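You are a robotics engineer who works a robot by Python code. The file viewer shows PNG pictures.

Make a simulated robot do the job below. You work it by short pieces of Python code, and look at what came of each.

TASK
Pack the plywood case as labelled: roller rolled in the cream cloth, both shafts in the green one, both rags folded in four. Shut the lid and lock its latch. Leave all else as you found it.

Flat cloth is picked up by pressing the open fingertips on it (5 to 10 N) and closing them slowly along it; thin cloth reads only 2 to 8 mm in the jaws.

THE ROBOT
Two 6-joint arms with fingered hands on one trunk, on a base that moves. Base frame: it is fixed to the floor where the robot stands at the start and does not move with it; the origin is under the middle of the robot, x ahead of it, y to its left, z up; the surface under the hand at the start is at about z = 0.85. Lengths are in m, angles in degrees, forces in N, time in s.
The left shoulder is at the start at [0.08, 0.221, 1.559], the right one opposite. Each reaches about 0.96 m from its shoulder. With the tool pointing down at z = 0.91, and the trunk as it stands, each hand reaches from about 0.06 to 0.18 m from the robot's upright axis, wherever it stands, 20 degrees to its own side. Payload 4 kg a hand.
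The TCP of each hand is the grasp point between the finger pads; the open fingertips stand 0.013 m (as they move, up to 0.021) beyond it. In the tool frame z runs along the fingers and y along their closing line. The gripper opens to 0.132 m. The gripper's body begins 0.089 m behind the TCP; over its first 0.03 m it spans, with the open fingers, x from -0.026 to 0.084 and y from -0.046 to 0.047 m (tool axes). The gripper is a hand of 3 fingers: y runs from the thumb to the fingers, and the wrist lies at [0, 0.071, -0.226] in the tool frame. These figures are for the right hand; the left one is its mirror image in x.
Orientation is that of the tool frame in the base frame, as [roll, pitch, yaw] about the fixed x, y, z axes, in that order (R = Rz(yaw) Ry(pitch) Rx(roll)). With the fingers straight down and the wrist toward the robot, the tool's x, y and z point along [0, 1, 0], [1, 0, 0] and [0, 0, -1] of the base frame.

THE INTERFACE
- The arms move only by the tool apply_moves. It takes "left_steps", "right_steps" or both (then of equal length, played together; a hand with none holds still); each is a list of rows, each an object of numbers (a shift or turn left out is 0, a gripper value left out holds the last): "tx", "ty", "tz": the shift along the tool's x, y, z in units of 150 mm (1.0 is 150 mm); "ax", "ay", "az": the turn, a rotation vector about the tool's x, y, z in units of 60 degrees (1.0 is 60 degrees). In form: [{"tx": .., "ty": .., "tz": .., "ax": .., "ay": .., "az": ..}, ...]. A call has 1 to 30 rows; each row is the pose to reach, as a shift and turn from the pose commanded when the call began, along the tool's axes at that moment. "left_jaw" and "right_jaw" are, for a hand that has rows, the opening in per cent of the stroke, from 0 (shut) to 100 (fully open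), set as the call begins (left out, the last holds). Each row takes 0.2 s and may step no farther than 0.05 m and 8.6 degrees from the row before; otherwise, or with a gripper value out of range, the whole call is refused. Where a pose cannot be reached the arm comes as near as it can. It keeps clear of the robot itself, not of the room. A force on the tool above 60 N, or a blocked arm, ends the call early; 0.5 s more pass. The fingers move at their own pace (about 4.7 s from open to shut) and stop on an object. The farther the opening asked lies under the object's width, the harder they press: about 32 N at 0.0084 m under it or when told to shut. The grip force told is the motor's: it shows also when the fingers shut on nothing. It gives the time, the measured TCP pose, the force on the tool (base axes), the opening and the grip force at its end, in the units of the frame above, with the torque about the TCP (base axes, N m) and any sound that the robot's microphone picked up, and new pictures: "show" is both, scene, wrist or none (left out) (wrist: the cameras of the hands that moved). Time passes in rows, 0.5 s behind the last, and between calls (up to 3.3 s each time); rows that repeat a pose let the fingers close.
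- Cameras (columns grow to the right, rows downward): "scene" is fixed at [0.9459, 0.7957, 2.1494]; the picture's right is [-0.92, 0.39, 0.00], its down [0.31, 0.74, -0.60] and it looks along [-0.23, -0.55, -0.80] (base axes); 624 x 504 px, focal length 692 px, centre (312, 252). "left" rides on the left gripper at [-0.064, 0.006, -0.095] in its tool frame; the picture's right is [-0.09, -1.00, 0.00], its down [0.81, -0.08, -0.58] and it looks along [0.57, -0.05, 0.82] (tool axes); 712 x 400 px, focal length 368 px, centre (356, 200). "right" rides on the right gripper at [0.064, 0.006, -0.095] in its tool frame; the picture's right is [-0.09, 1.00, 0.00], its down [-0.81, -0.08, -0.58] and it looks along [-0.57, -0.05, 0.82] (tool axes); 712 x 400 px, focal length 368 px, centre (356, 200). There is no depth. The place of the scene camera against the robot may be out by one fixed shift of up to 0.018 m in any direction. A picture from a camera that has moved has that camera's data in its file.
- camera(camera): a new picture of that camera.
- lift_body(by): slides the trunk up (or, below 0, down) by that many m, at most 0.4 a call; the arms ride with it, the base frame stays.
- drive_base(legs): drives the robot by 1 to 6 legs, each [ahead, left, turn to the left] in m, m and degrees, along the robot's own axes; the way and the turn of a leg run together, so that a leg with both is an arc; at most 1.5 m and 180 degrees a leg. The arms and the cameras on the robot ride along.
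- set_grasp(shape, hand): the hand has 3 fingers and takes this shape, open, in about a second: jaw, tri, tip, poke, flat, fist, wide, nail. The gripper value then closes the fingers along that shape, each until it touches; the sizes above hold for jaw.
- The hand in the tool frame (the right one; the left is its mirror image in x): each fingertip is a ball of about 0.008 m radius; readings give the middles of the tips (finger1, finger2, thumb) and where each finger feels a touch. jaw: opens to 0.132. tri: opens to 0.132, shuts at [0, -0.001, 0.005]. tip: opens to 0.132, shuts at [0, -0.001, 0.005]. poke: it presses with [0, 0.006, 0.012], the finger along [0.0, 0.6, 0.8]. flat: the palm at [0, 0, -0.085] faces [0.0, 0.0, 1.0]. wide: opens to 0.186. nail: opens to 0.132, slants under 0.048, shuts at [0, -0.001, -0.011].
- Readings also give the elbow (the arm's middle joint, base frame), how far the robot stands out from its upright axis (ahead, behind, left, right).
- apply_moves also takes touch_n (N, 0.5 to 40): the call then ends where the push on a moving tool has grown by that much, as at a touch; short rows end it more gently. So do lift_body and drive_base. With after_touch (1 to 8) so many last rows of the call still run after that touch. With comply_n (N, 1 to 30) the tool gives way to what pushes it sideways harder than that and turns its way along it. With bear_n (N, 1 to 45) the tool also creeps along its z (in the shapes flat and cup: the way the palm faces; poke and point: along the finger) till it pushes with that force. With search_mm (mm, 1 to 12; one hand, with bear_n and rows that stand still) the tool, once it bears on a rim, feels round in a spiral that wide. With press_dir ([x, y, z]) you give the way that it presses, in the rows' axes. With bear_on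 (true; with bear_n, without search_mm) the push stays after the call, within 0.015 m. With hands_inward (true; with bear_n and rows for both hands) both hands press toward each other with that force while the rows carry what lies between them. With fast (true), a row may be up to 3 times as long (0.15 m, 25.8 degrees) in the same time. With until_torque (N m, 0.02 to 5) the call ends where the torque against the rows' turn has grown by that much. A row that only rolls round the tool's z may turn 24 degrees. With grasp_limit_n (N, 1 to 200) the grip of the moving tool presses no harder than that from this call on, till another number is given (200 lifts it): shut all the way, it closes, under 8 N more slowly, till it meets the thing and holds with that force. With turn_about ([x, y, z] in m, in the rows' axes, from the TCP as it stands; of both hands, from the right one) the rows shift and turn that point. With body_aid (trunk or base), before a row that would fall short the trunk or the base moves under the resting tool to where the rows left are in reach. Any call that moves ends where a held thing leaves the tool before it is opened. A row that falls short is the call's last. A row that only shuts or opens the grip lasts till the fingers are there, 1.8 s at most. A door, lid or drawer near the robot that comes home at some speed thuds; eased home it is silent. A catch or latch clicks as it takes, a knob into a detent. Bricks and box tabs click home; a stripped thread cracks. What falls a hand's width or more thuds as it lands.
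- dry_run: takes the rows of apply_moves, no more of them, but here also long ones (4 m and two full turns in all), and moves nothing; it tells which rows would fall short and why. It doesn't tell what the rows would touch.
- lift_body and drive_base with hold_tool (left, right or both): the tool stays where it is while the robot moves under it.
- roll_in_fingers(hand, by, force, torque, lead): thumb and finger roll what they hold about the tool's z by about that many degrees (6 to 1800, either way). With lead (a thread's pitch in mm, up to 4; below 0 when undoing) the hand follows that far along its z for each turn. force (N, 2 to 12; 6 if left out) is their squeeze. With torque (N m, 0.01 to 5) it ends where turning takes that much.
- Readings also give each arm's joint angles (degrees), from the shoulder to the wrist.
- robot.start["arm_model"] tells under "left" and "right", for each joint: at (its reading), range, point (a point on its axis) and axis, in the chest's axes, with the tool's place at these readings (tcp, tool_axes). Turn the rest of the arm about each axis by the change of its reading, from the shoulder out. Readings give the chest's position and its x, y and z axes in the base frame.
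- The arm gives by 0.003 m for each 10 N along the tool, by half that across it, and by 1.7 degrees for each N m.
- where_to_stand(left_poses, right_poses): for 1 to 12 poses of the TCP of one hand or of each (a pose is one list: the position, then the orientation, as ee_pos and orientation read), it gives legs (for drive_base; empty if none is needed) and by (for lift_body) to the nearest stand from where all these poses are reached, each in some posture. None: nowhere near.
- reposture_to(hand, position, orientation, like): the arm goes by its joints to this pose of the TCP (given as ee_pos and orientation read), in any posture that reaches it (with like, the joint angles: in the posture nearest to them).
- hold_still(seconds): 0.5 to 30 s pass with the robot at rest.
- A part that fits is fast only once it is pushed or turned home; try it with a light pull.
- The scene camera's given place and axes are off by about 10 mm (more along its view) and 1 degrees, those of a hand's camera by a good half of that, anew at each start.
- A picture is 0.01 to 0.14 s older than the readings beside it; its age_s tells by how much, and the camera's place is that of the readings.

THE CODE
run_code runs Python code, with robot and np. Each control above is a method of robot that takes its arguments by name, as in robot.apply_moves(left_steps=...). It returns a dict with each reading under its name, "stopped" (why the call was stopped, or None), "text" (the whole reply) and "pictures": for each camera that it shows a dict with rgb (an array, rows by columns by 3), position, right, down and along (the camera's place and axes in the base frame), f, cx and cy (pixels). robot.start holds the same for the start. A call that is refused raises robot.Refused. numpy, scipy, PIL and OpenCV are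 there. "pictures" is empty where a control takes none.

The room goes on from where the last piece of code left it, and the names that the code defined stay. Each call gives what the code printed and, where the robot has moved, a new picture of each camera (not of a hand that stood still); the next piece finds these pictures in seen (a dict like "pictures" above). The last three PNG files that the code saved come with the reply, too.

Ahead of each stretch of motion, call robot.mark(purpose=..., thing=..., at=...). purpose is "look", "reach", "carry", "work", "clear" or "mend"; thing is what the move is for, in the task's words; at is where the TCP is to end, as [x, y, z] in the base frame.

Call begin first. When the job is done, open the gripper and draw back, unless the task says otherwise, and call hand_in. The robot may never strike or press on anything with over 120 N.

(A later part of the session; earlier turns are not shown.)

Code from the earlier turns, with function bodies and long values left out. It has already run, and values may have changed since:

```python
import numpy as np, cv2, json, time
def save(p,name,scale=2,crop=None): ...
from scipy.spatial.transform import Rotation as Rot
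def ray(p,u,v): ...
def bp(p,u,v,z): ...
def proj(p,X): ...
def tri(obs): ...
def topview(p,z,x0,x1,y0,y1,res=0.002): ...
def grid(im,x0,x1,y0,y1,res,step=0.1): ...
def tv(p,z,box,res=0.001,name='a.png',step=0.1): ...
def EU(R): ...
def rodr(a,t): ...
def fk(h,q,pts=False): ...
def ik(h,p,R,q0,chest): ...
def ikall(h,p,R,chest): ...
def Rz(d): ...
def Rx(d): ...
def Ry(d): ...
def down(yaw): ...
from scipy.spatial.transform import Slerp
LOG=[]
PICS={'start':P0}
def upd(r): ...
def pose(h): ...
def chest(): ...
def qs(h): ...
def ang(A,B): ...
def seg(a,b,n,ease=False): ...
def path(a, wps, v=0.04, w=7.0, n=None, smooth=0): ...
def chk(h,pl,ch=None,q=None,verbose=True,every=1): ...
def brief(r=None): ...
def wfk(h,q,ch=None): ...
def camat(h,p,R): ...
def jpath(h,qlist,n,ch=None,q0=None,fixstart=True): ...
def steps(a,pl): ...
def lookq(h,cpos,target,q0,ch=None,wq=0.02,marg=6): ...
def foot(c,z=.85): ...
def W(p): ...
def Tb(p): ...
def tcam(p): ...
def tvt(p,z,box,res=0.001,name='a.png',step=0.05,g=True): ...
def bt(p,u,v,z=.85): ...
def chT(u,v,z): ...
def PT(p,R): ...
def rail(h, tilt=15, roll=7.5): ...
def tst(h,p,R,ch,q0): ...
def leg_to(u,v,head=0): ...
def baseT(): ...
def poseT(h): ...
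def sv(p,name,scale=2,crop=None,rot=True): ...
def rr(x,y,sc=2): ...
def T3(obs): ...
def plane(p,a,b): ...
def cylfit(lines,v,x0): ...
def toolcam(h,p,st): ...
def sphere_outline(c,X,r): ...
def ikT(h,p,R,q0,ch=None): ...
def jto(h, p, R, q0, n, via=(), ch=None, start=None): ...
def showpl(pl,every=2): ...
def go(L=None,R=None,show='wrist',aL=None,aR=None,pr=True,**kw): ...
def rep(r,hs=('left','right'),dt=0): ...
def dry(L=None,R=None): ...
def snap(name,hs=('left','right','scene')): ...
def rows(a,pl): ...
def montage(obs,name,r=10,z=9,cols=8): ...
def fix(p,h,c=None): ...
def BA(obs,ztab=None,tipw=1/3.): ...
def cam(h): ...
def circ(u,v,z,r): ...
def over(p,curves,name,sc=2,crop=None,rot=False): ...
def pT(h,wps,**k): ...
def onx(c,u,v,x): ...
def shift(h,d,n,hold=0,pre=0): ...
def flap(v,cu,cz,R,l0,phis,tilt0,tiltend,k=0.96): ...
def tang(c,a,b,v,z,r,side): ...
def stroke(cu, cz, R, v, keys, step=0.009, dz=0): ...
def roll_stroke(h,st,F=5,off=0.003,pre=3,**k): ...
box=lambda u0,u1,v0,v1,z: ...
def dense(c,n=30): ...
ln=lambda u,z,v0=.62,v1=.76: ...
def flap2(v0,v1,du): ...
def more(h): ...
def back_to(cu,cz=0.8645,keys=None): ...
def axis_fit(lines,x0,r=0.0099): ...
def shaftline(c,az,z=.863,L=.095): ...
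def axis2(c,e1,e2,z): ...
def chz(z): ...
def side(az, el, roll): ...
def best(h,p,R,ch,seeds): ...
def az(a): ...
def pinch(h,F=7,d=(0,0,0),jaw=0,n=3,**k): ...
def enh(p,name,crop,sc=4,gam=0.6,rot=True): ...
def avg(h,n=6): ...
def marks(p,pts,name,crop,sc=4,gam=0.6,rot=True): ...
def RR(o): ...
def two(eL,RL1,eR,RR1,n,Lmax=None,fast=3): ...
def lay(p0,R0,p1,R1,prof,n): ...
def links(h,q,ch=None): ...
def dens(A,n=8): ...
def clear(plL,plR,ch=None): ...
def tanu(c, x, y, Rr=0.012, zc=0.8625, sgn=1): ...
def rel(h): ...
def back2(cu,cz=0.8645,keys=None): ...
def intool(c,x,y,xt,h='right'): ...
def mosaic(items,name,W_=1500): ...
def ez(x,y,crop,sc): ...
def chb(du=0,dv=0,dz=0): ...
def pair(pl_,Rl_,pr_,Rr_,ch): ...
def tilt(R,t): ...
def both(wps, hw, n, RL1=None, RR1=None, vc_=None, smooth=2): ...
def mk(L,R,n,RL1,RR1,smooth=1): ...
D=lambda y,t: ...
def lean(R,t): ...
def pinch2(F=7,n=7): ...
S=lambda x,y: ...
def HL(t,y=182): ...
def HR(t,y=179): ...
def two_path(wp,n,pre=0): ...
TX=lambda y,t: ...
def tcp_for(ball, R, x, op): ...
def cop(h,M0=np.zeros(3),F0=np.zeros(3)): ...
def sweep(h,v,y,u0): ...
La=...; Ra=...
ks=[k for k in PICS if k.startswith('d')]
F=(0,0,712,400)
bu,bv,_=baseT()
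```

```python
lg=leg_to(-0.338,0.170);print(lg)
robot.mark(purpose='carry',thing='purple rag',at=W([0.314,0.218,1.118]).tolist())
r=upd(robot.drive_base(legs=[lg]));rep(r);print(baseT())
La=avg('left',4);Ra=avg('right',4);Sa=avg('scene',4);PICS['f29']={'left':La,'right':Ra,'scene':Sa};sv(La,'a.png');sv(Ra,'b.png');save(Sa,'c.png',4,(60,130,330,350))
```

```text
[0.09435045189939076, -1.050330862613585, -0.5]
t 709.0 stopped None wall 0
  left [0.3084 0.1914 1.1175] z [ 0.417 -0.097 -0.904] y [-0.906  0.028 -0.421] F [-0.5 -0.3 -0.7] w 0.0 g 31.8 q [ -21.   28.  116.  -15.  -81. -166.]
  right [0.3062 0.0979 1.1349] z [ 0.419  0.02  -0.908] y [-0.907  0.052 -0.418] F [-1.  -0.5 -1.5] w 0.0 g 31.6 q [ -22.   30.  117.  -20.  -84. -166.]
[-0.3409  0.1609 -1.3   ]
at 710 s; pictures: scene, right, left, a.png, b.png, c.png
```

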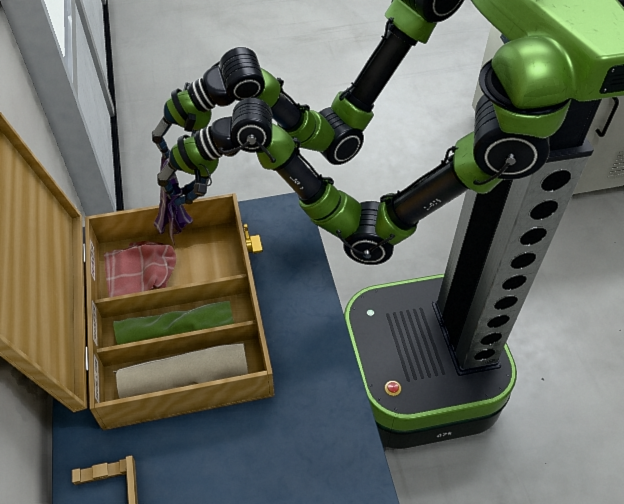

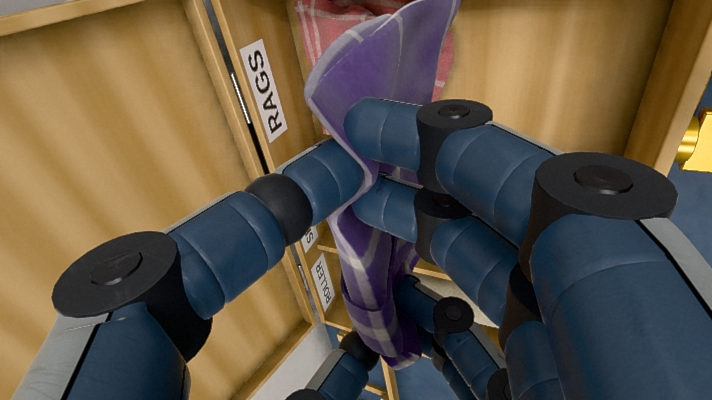

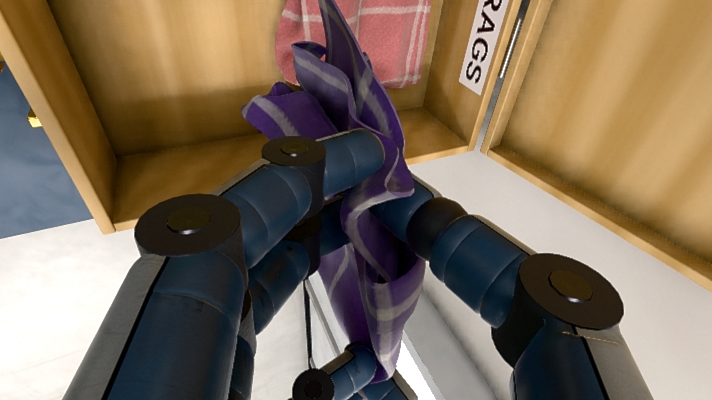

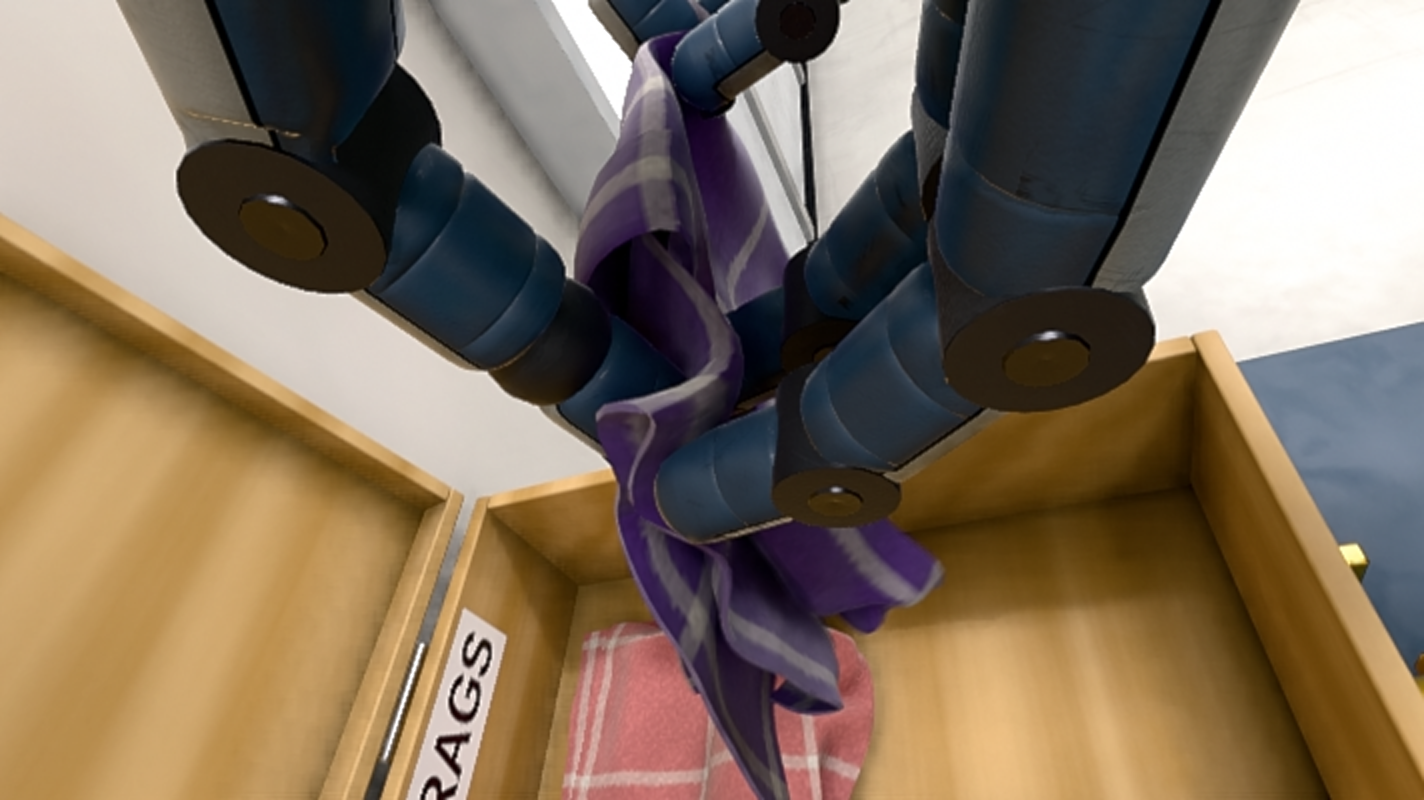

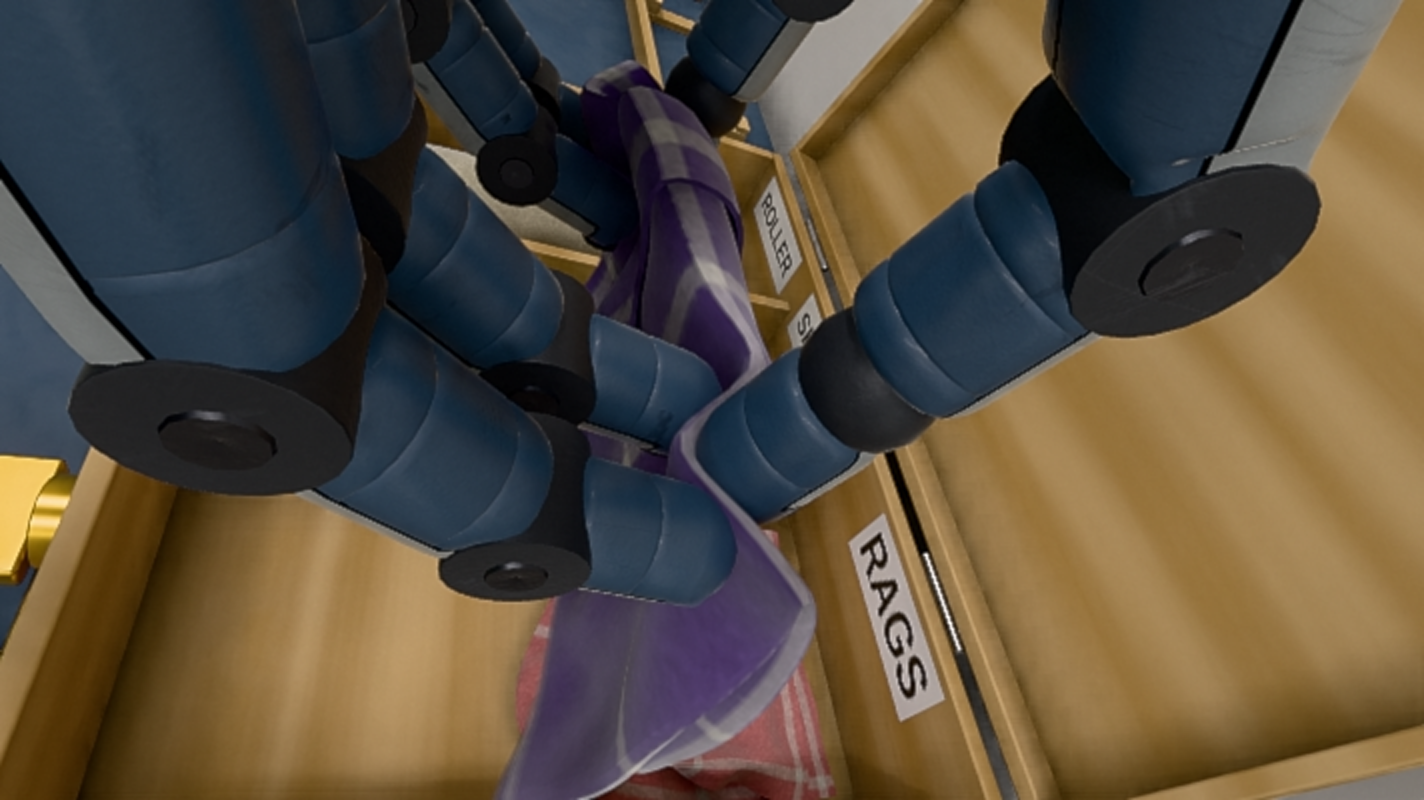

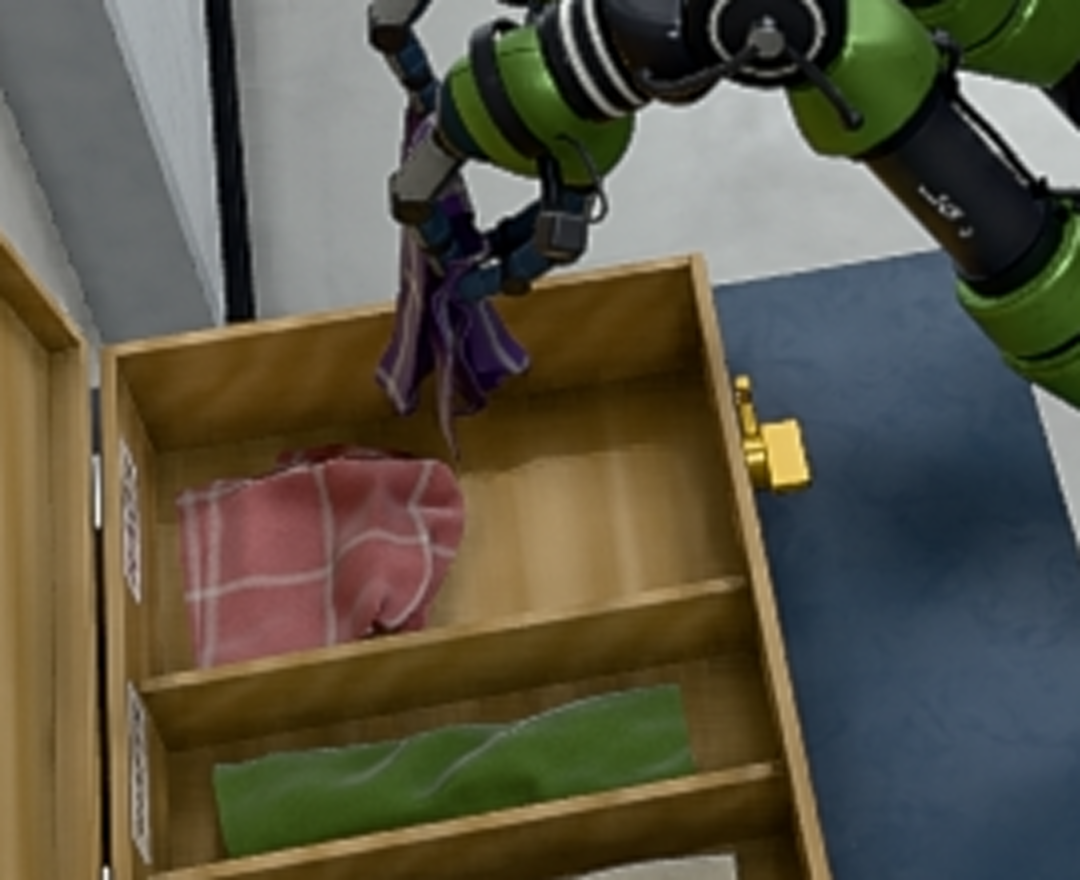

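```python
sc=lambda x,y:(60+x/4,130+y/4)
print('L rim inner front-right',np.round(bt(La,*rr(1192,338),0.949),3),'outer',np.round(bt(La,*rr(1215,331),0.949),3),'floor',np.round(bt(La,*rr(1192,488),0.858),3),'back',np.round(bt(La,*rr(487,508),0.949),3),np.round(bt(La,*rr(1400,770),0.949),3))
print('R rim inner',np.round(bt(Ra,*rr(118,462),0.949),3),np.round(bt(Ra,*rr(0,760),0.949),3),'floor',np.round(bt(Ra,*rr(178,490),0.858),3),np.round(bt(Ra,*rr(75,798),0.858),3))
print('pink front',np.round(bt(La,*rr(873,700),0.872),3),np.round(bt(Ra,*rr(517,700),0.872),3))
print('S rim',np.round(bt(Sa,*sc(692,266),0.949),3),'div',np.round(bt(Sa,*sc(740,578),0.921),3))
print('near flare',T3([(La,*rr(943,572)),(Sa,*sc(527,365))]))
print('far corner',T3([(La,*rr(775,830)),(Sa,*sc(457,458))]))
print('far fold corner',T3([(Ra,*rr(645,770)),(Sa,*sc(378,378))]))
Sa=avg('scene',10);save(Sa,'a.png',12,(140,160,215,255))
```

```text
L rim inner front-right [0.194 0.057 0.949] outer [0.186 0.057 0.949] floor [0.195 0.066 0.858] back [0.52  0.063 0.949] [0.197 0.205 0.949]
R rim inner [0.193 0.198 0.949] [0.193 0.108 0.949] floor [0.194 0.241 0.858] [0.192 0.117 0.858]
pink front [0.344 0.151 0.872] [0.341 0.142 0.872]
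S rim [0.193 0.064 0.949] div [0.199 0.265 0.921]
near flare (array([0.2901, 0.1651, 1.0048]), [array([2.2, 0.5]), array([0.6, 0.1])])
far corner (array([0.3328, 0.228 , 1.016 ]), [array([-0., -0.]), array([ 0. , -0.1])])
far fold corner (array([0.3749, 0.097 , 0.934 ]), [array([-2.1, -0.3]), array([0.7, 0.1])])
at 712 s; pictures: a.png
```

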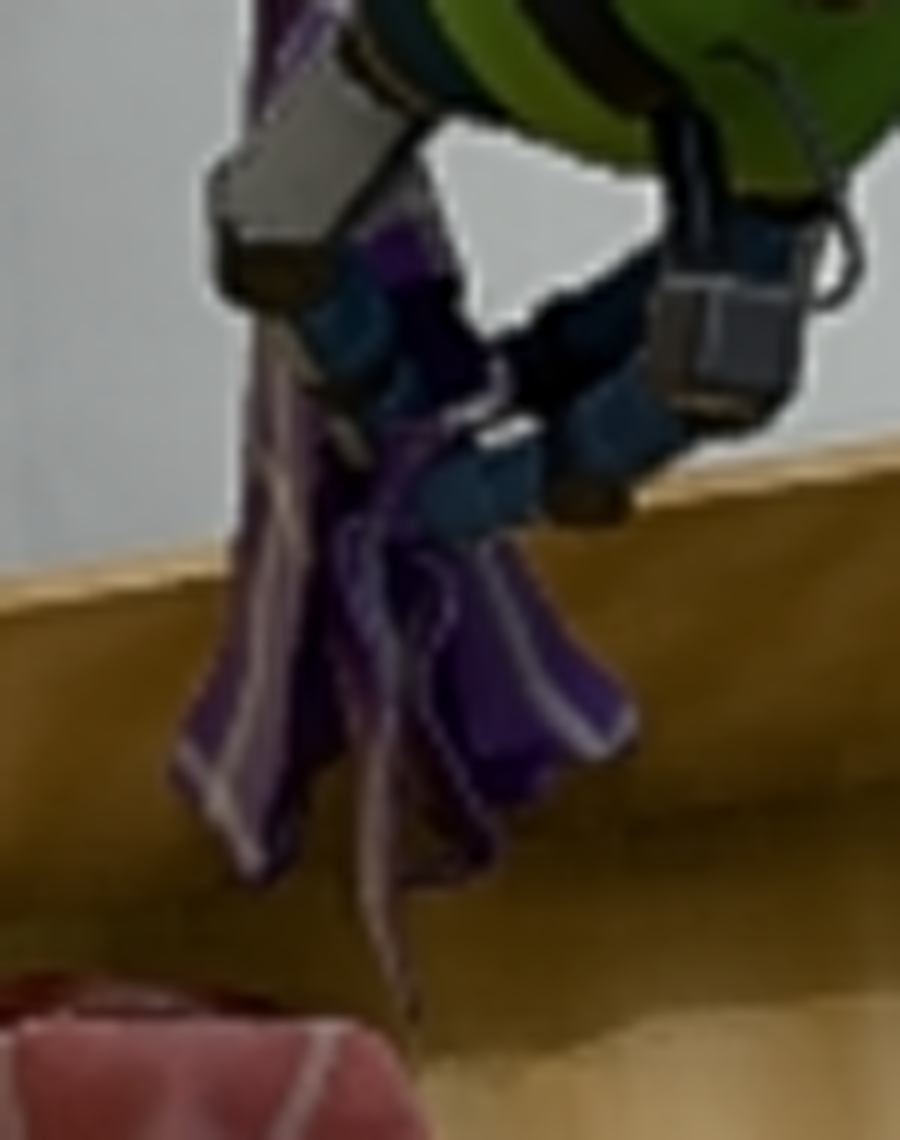

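```python
def hp(u,z,t,vR=0.117):
    RR1=HR(t,179);RL1=HL(t,180);zz=tilt(down(180),t)[:,2]
    return (np.array([u,vR+0.094,z])+0.018*zz*[1,0,1],RL1),(np.array([u,vR,z]),RR1)
def hpath(W_,n,smooth=1):
    P=[hp(*w) for w in W_]
    pL,RL=poseT('left');pR,RR_=poseT('right')
    b=pT('right',[p[1] for p in P],n=n,smooth=smooth)
    # the left follows the right with the same timing
    pts=[(pR,RR_)]+[p[1] for p in P];L=[max(np.linalg.norm(pts[i+1][0]-pts[i][0])/0.04,ang(pts[i][1],pts[i+1][1])/7.0,1e-6) for i in range(len(pts)-1)]
    c=np.r_[0,np.cumsum(L)];ts=np.minimum(np.linspace(0,c[-1],n+1),c[-1]);ptsL=[(pL,RL)]+[p[0] for p in P]
    X=np.stack([np.interp(ts,c,[p[0][k] for p in ptsL]) for k in range(3)],1)
    for _ in range(smooth): X[1:-1]=0.25*X[:-2]+0.5*X[1:-1]+0.25*X[2:]
    Rs=Slerp(c,Rot.from_matrix([p[1] for p in ptsL]))(ts).as_matrix()
    return [PT(X[i],Rs[i]) for i in range(1,n+1)],b
a,b=hpath([(0.278,1.08,8),(0.258,1.025,-6),(0.21,1.012,-14)],14)
chk('left',a);chk('right',b);print(clear(a,b))
for w in [(0.265,0.972,-22),(0.335,0.90,-30)]:
    (pl_,Rl_),(pr_,Rr_)=hp(*w);print(pair(pl_,Rl_,pr_,Rr_,chest()))
if dry(a,b):
    robot.mark(purpose='carry',thing='purple rag',at=W([0.21,0.117,1.012]).tolist())
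    r=go(L=a,R=b,show=None)
    La=avg('left',4);Ra=avg('right',4);Sa=avg('scene',4);PICS['f30']={'left':La,'right':Ra,'scene':Sa};sv(La,'a.png');sv(Ra,'b.png')
```

```text
left n 14 bad [] qend [ -18.   26.  106.   -5. -106. -161.] min [ -21.   26.  104.  -14. -106. -165.] max [ -17.   29.  115.   -5.  -82. -161.]
right n 14 bad [] qend [ -21.   30.  103.   -8. -108. -162.] min [ -22.   30.  101.  -19. -108. -166.] max [ -21.   32.  115.   -8.  -86. -162.]
[0.1 0.1 0.1 0.1 0.1 0.1 0.1 0.1 0.1 0.1 0.1 0.1 0.1 0.1]
([-15.0, 34.0, 85.0, -1.0, -100.0, -162.0], np.float64(0.0), [-18.0, 38.0, 81.0, -4.0, -101.0, -163.0], np.float64(0.0), np.float64(0.095))
([-12.0, 50.0, 42.0, 1.0, -82.0, -164.0], np.float64(0.0), [-15.0, 57.0, 31.0, -2.0, -78.0, -163.0], np.float64(0.0), np.float64(0.095))
t 715.6 stopped None wall 31
  > left joints allow a turn about the tool's z of: [10.0, -30.0]
  > right joints allow a turn about the tool's z of: [20.0, -10.0]
  left [0.2055 0.2101 0.9946] z [-0.242 -0.086 -0.966] y [-0.97   0.     0.243] F [-0.5 -0.9  0.4] w 0.0 g 31.6 q [ -18.   26.  107.   -5. -107. -161.]
  right [0.2095 0.1159 1.012 ] z [-0.243  0.037 -0.969] y [-0.97   0.018  0.243] F [ 1.1 -0.2  0.8] w 0.0 g 32.2 q [ -21.   29.  105.   -8. -109. -162.]
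at 716 s; pictures: scene, right, left, a.png, b.png
```

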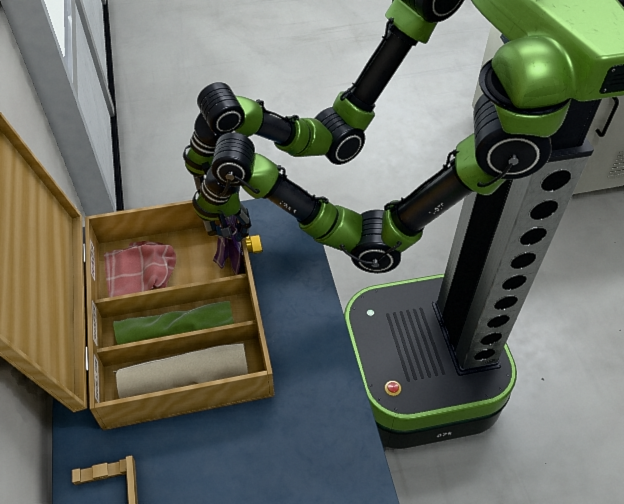

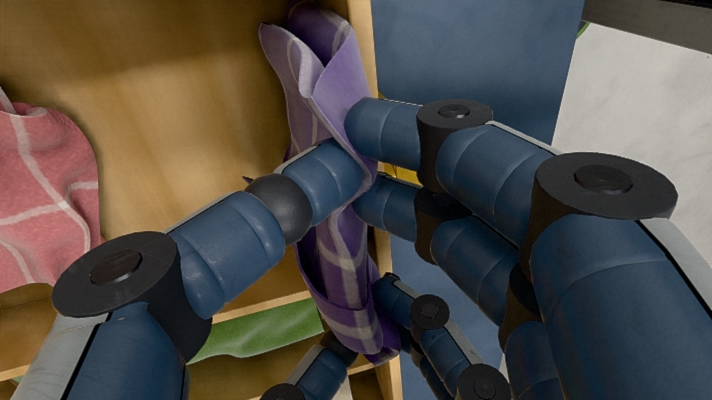

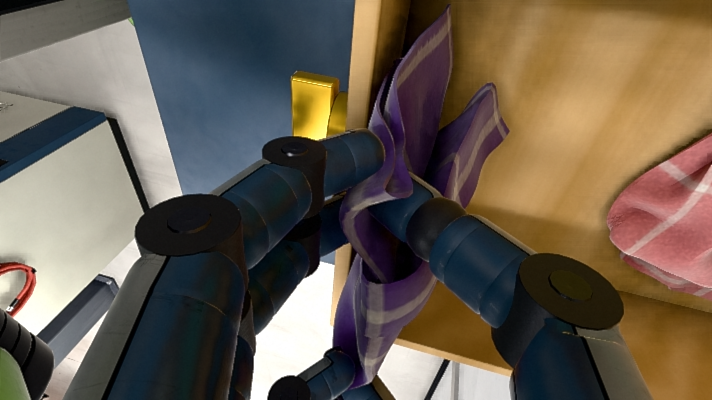

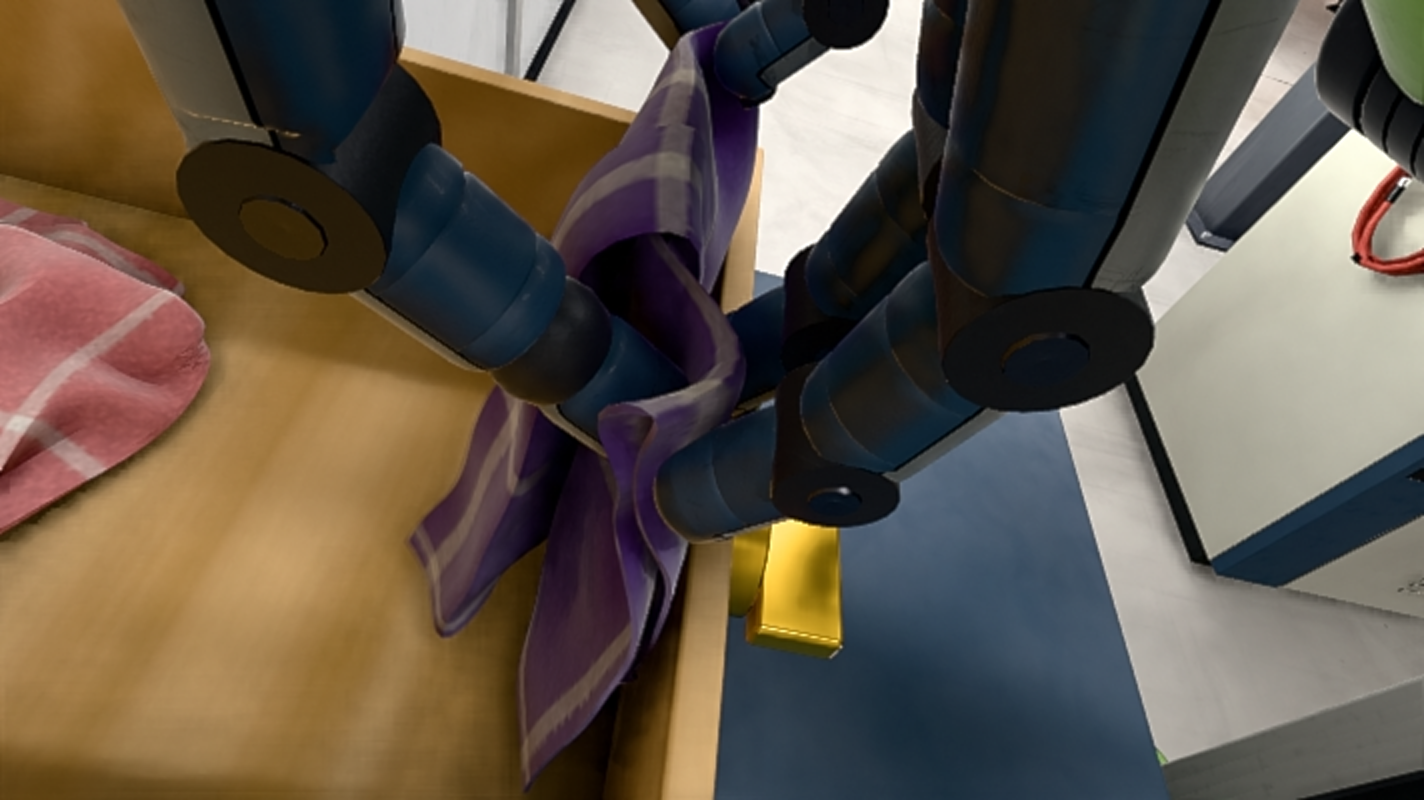

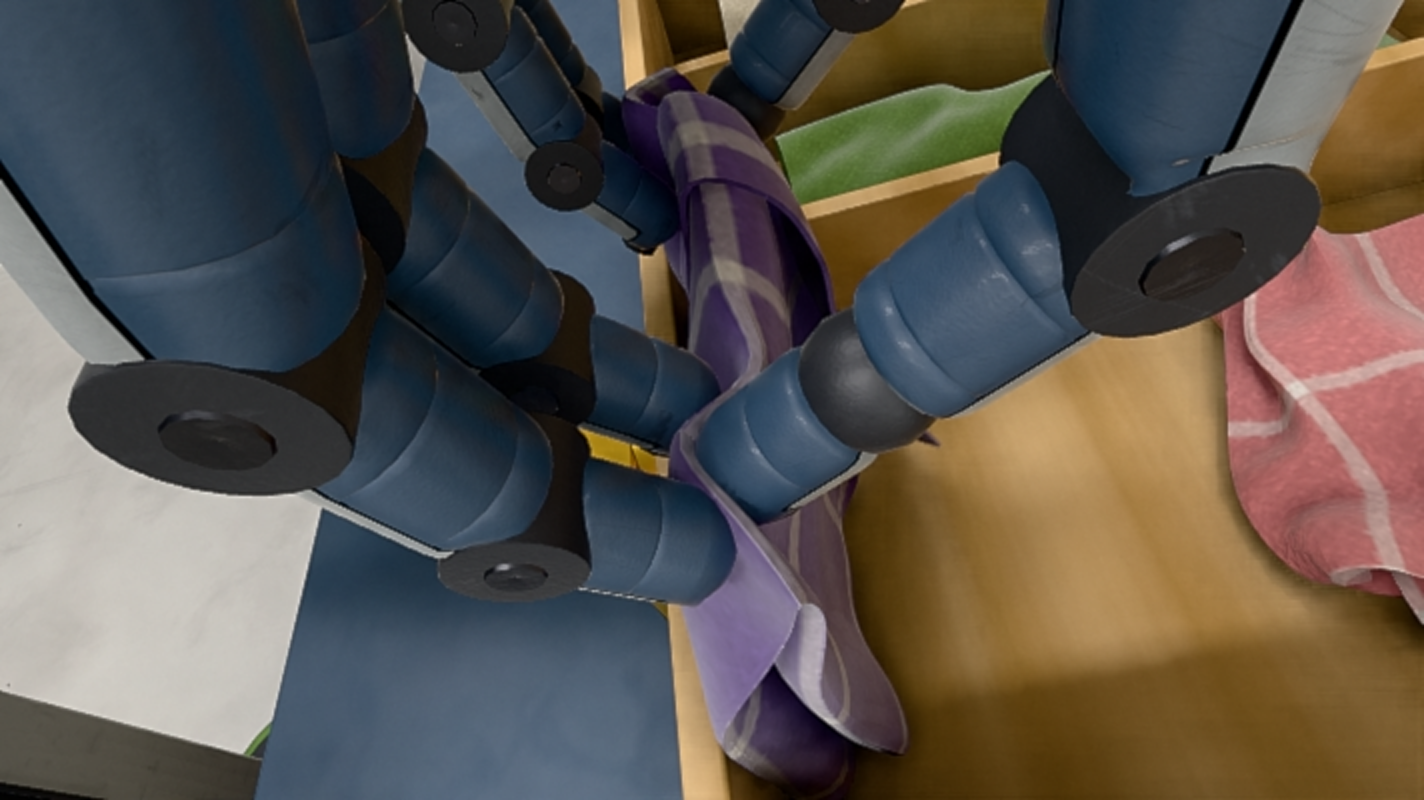

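```python
print('hem tip',T3([(La,*rr(408,540)),(Ra,*rr(938,443))]))
for z in (0.86,0.875,0.89): print(z,'L',[np.round(bt(La,*rr(*q),z),3)[:2].tolist() for q in [(525,790),(445,637),(490,392)]],'R',[np.round(bt(Ra,*rr(*q),z),3)[:2].tolist() for q in [(903,752),(848,795),(850,560)]])
save(Sa,'a.png',12,(195,205,275,290))
mosaic([(La,(180,170,380,400),3.5),(Ra,(320,190,500,400),3.5)],'b.png')
```

```text
hem tip (array([0.2626, 0.1869, 0.8793]), [array([-1.2, -0.3]), array([-1. ,  0.4])])
0.86 L [[0.216, 0.241], [0.248, 0.205], [0.26, 0.115]] R [[0.226, 0.102], [0.208, 0.093], [0.225, 0.162]]
0.875 L [[0.216, 0.244], [0.246, 0.21], [0.257, 0.126]] R [[0.226, 0.099], [0.209, 0.091], [0.225, 0.155]]
0.89 L [[0.216, 0.246], [0.244, 0.216], [0.254, 0.137]] R [[0.226, 0.096], [0.21, 0.089], [0.225, 0.149]]
at 716 s; pictures: a.png, b.png
```

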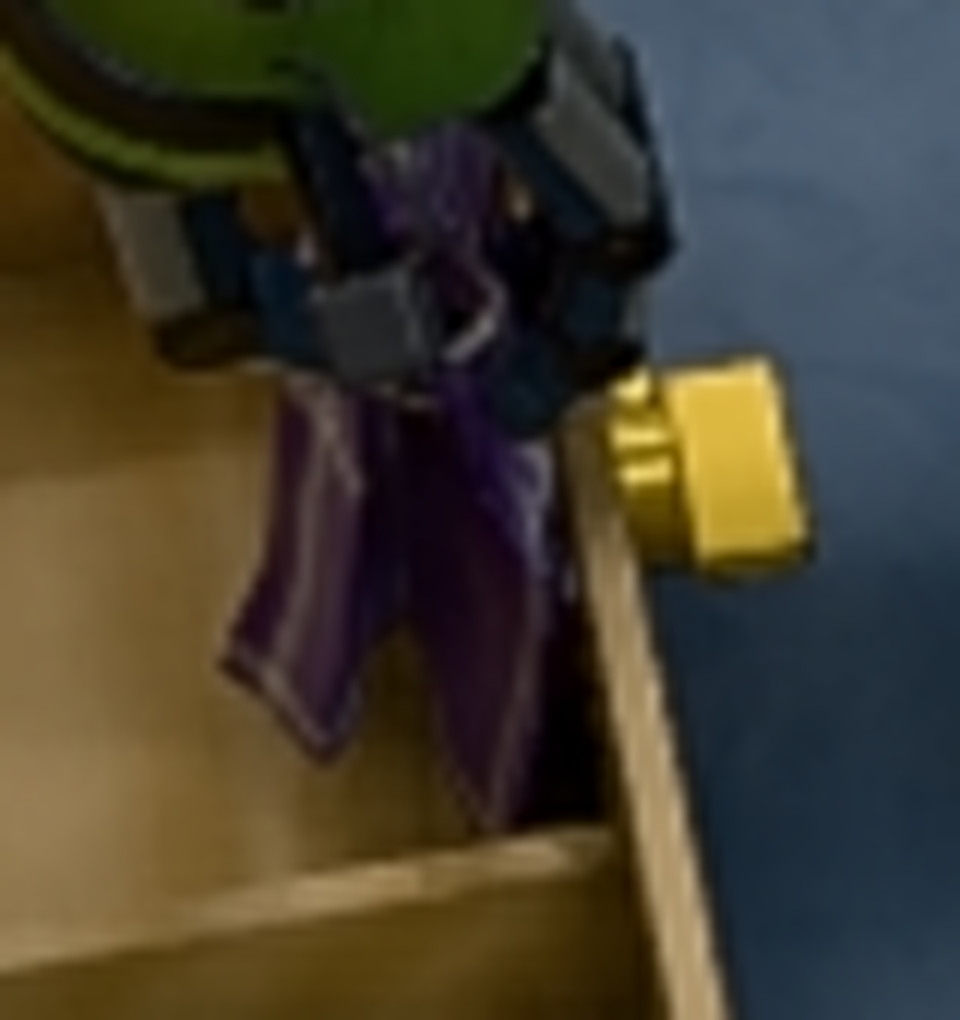

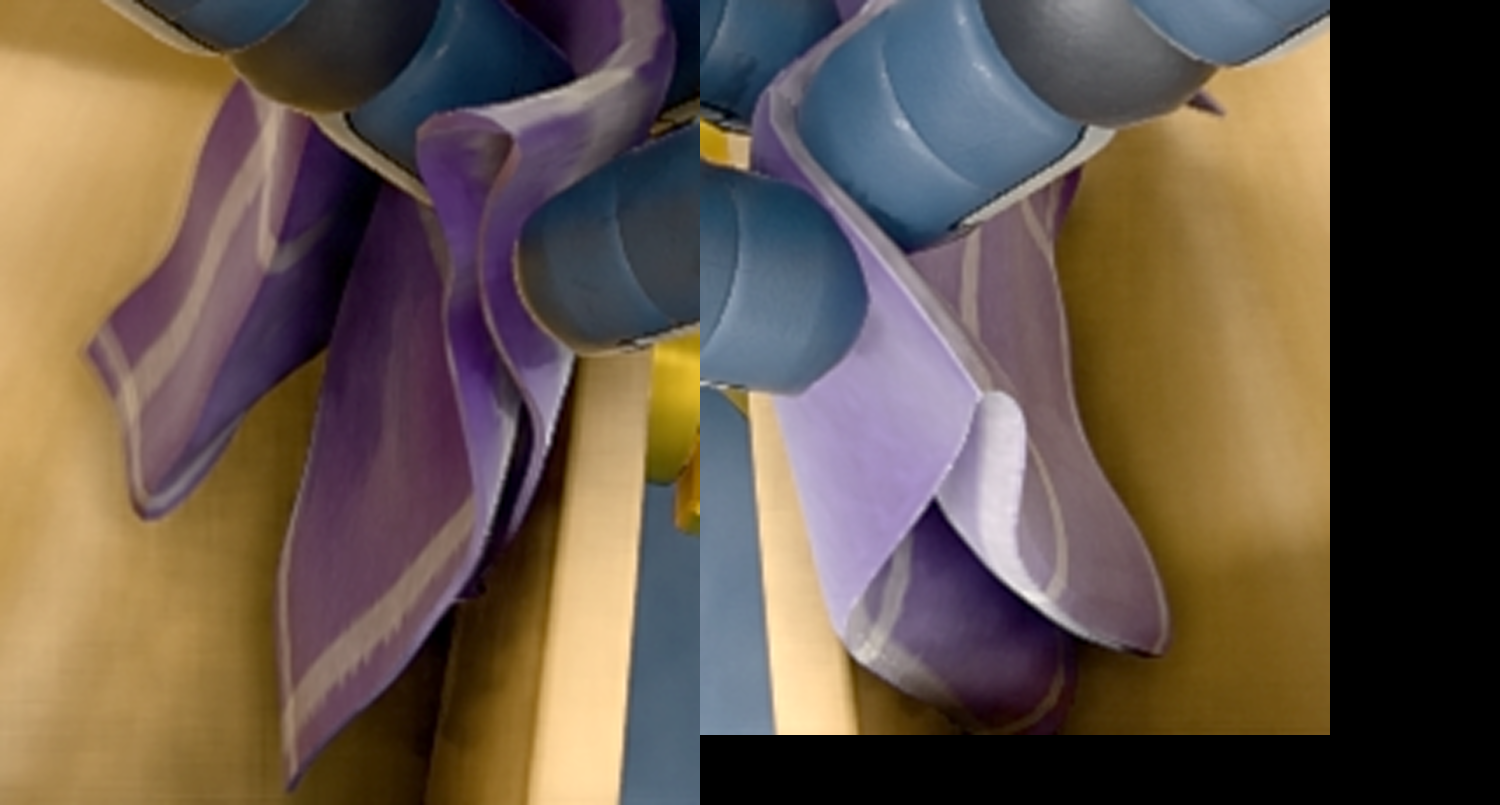

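```python
a,b=hpath([(0.212,0.993,-20),(0.26,0.987,-25),(0.304,0.959,-29),(0.331,0.925,-30),(0.340,0.901,-30)],16)
chk('left',a);chk('right',b);print(clear(a,b))
if dry(a,b):
    robot.mark(purpose='carry',thing='purple rag',at=W([0.34,0.117,0.901]).tolist())
    r=go(L=a,R=b,show=None,touch_n=8)
    La=avg('left',4);Ra=avg('right',4);Sa=avg('scene',4);PICS['f31']={'left':La,'right':Ra,'scene':Sa};sv(La,'a.png');sv(Ra,'b.png');save(Sa,'c.png',7,(140,190,280,300))
```

```text
left n 16 bad [] qend [ -12.   52.   39.    1.  -80. -164.] min [ -17.   26.   39.   -4. -107. -164.] max [ -12.   52.  104.    1.  -80. -161.]
right n 16 bad [] qend [ -15.   60.   26.   -2.  -76. -163.] min [ -21.   30.   26.   -7. -109. -163.] max [ -15.   60.  101.   -2.  -76. -162.]
[0.1 0.1 0.1 0.1 0.1 0.1 0.1 0.1 0.1 0.1 0.1 0.1 0.1 0.1 0.1 0.1]
t 725.9 stopped None wall 90
  > left joints allow a turn about the tool's z of: [0.0, -30.0]
  > right joints allow a turn about the tool's z of: [10.0, 0.0]
  left [0.3306 0.2115 0.8848] z [-0.497 -0.088 -0.863] y [-0.867  0.004  0.498] F [-0.1 -0.5  0.3] w 0.0 g 31.7 q [ -12.   50.   44.    2.  -82. -164.]
  right [0.3409 0.1176 0.9013] z [-0.495  0.033 -0.868] y [-0.869  0.015  0.495] F [0.6 0.2 0.9] w 0.0 g 32.2 q [ -16.   57.   33.   -2.  -79. -163.]
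at 726 s; pictures: scene, right, left, a.png, b.png, c.png
```

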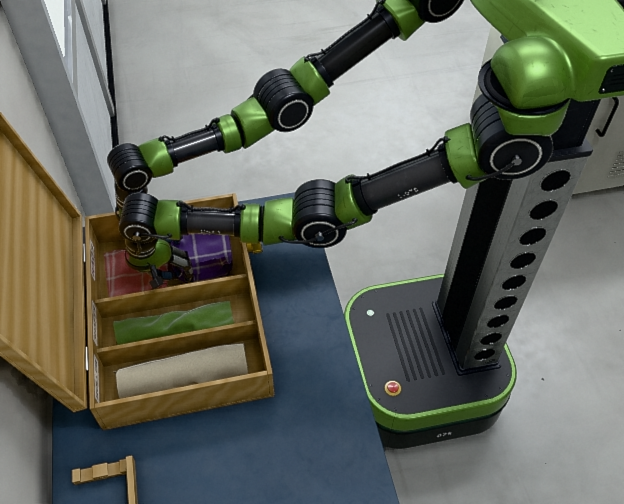

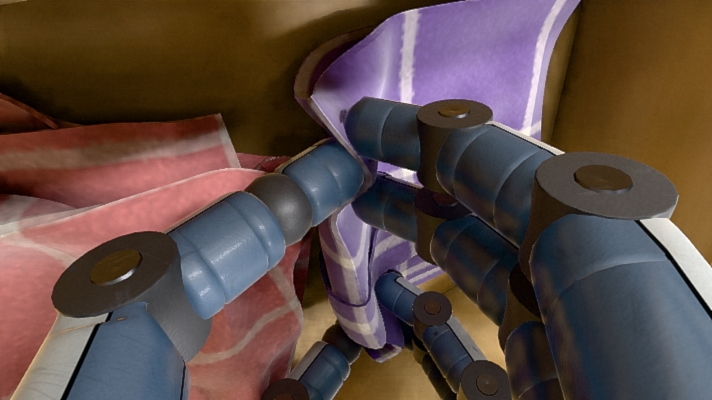

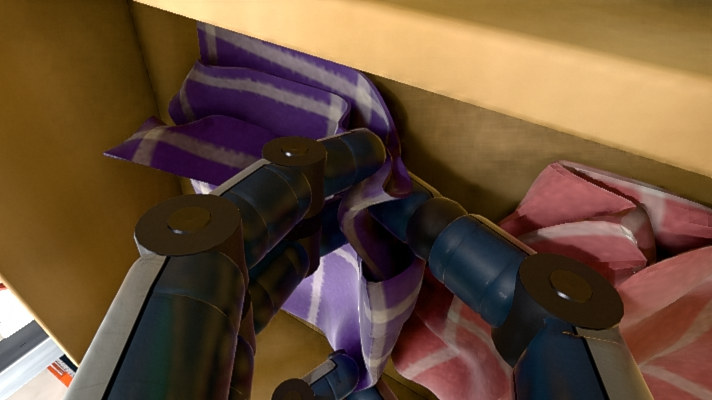

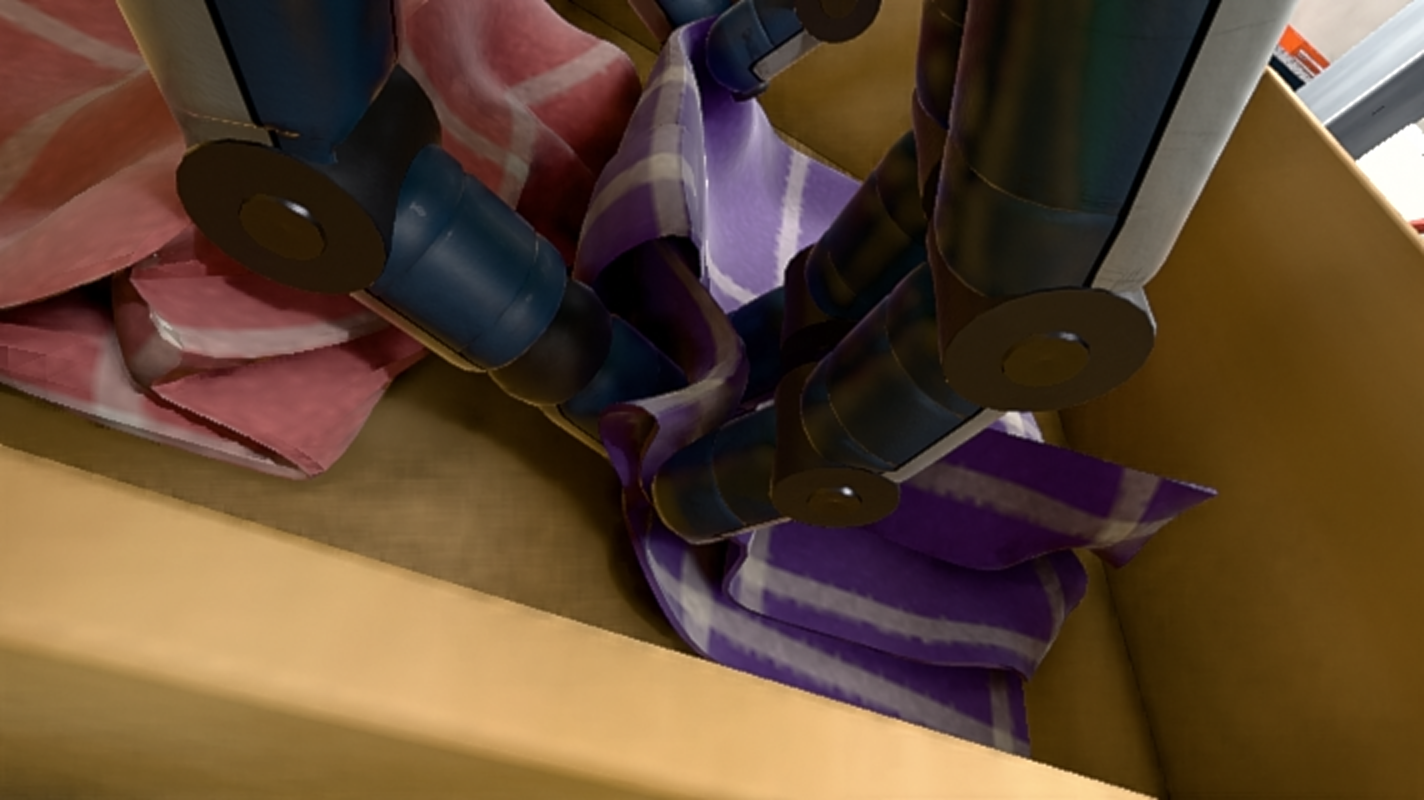

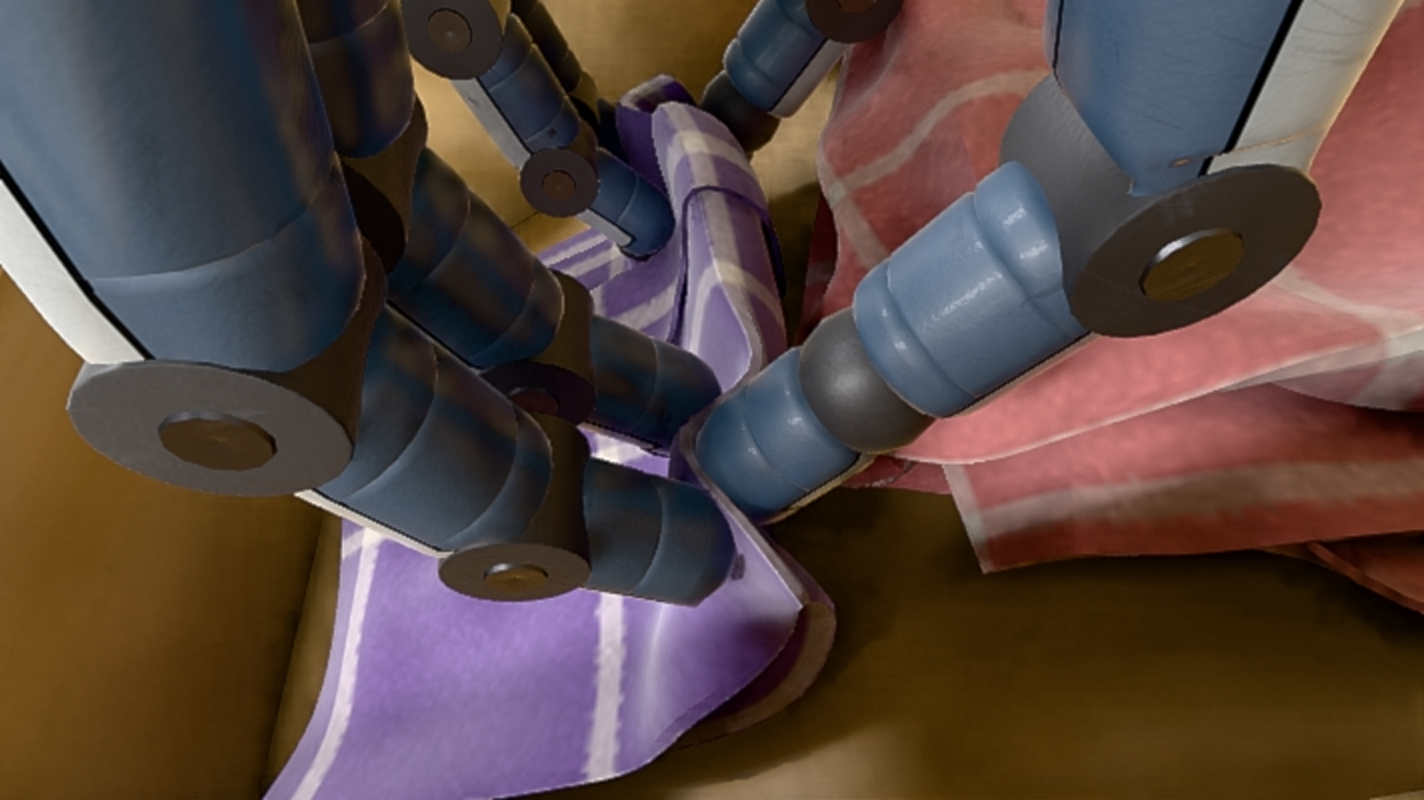

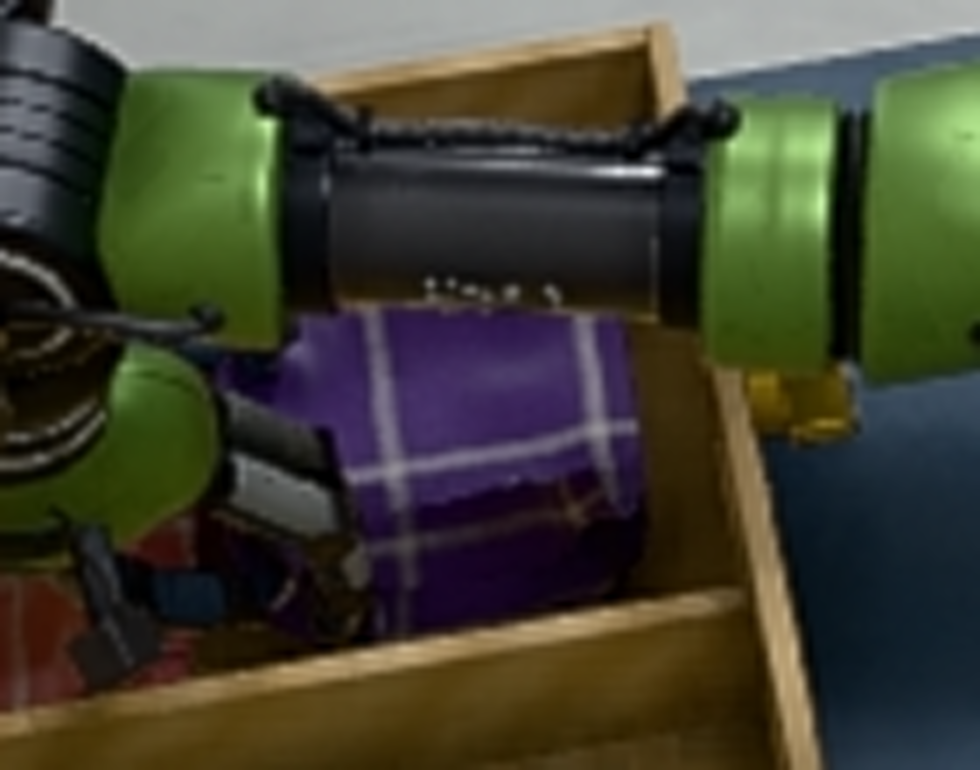

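```python
a,b=hpath([(0.345,0.907,-27),(0.358,0.918,-20)],6,smooth=0)
sL,sR=a[-1],b[-1]
a+=path(sL,[PT([0.352,0.213,0.95],HL(-10,180)),PT([0.31,0.245,1.03],HL(0,184))],n=7,smooth=1)
b+=path(sR,[PT([0.358,0.117,0.96],HR(-10,179)),PT([0.31,0.10,1.03],HR(0,177))],n=7,smooth=1)
chk('left',a);chk('right',b);print(clear(a,b))
if dry(a,b):
    robot.mark(purpose='clear',thing='purple rag',at=W([0.31,0.10,1.03]).tolist())
    r=go(L=a,R=b,show=None,left_jaw=28,right_jaw=28)
    La=avg('left',4);Ra=avg('right',4);Sa=avg('scene',4);PICS['f32']={'left':La,'right':Ra,'scene':Sa};sv(La,'a.png');sv(Ra,'b.png');save(Sa,'c.png',6,(90,190,280,320))
```

```text
left n 13 bad [] qend [ -13.   33.   99.   -8.  -93. -164.] min [ -13.   33.   44.   -8.  -93. -164.] max [ -12.   50.   99.    1.  -79. -163.]
right n 13 bad [] qend [ -18.   35.   96.  -11.  -92. -164.] min [ -18.   35.   33.  -11.  -92. -164.] max [ -16.   57.   96.   -2.  -78. -163.]
[0.1  0.1  0.1  0.1  0.1  0.1  0.1  0.1  0.1  0.11 0.12 0.13 0.15]
t 729.2 stopped None wall 21
  > left joints allow a turn about the tool's z of: [10.0, -60.0]
  > right joints allow a turn about the tool's z of: [60.0, -10.0]
  left [0.3103 0.2451 1.031 ] z [-0.001 -0.082 -0.997] y [-0.997 -0.074  0.007] F [-0.2  1.1 -1. ] w 0.0381 g 0.0 q [ -13.   33.  100.   -8.  -94. -163.]
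  right [0.3092 0.1003 1.0296] z [-0.003  0.035 -0.999] y [-0.998  0.056  0.005] F [-0.7 -0.2 -1. ] w 0.0372 g 0.1 q [ -18.   34.   97.  -12.  -93. -163.]
at 729 s; pictures: scene, right, left, a.png, b.png, c.png
```

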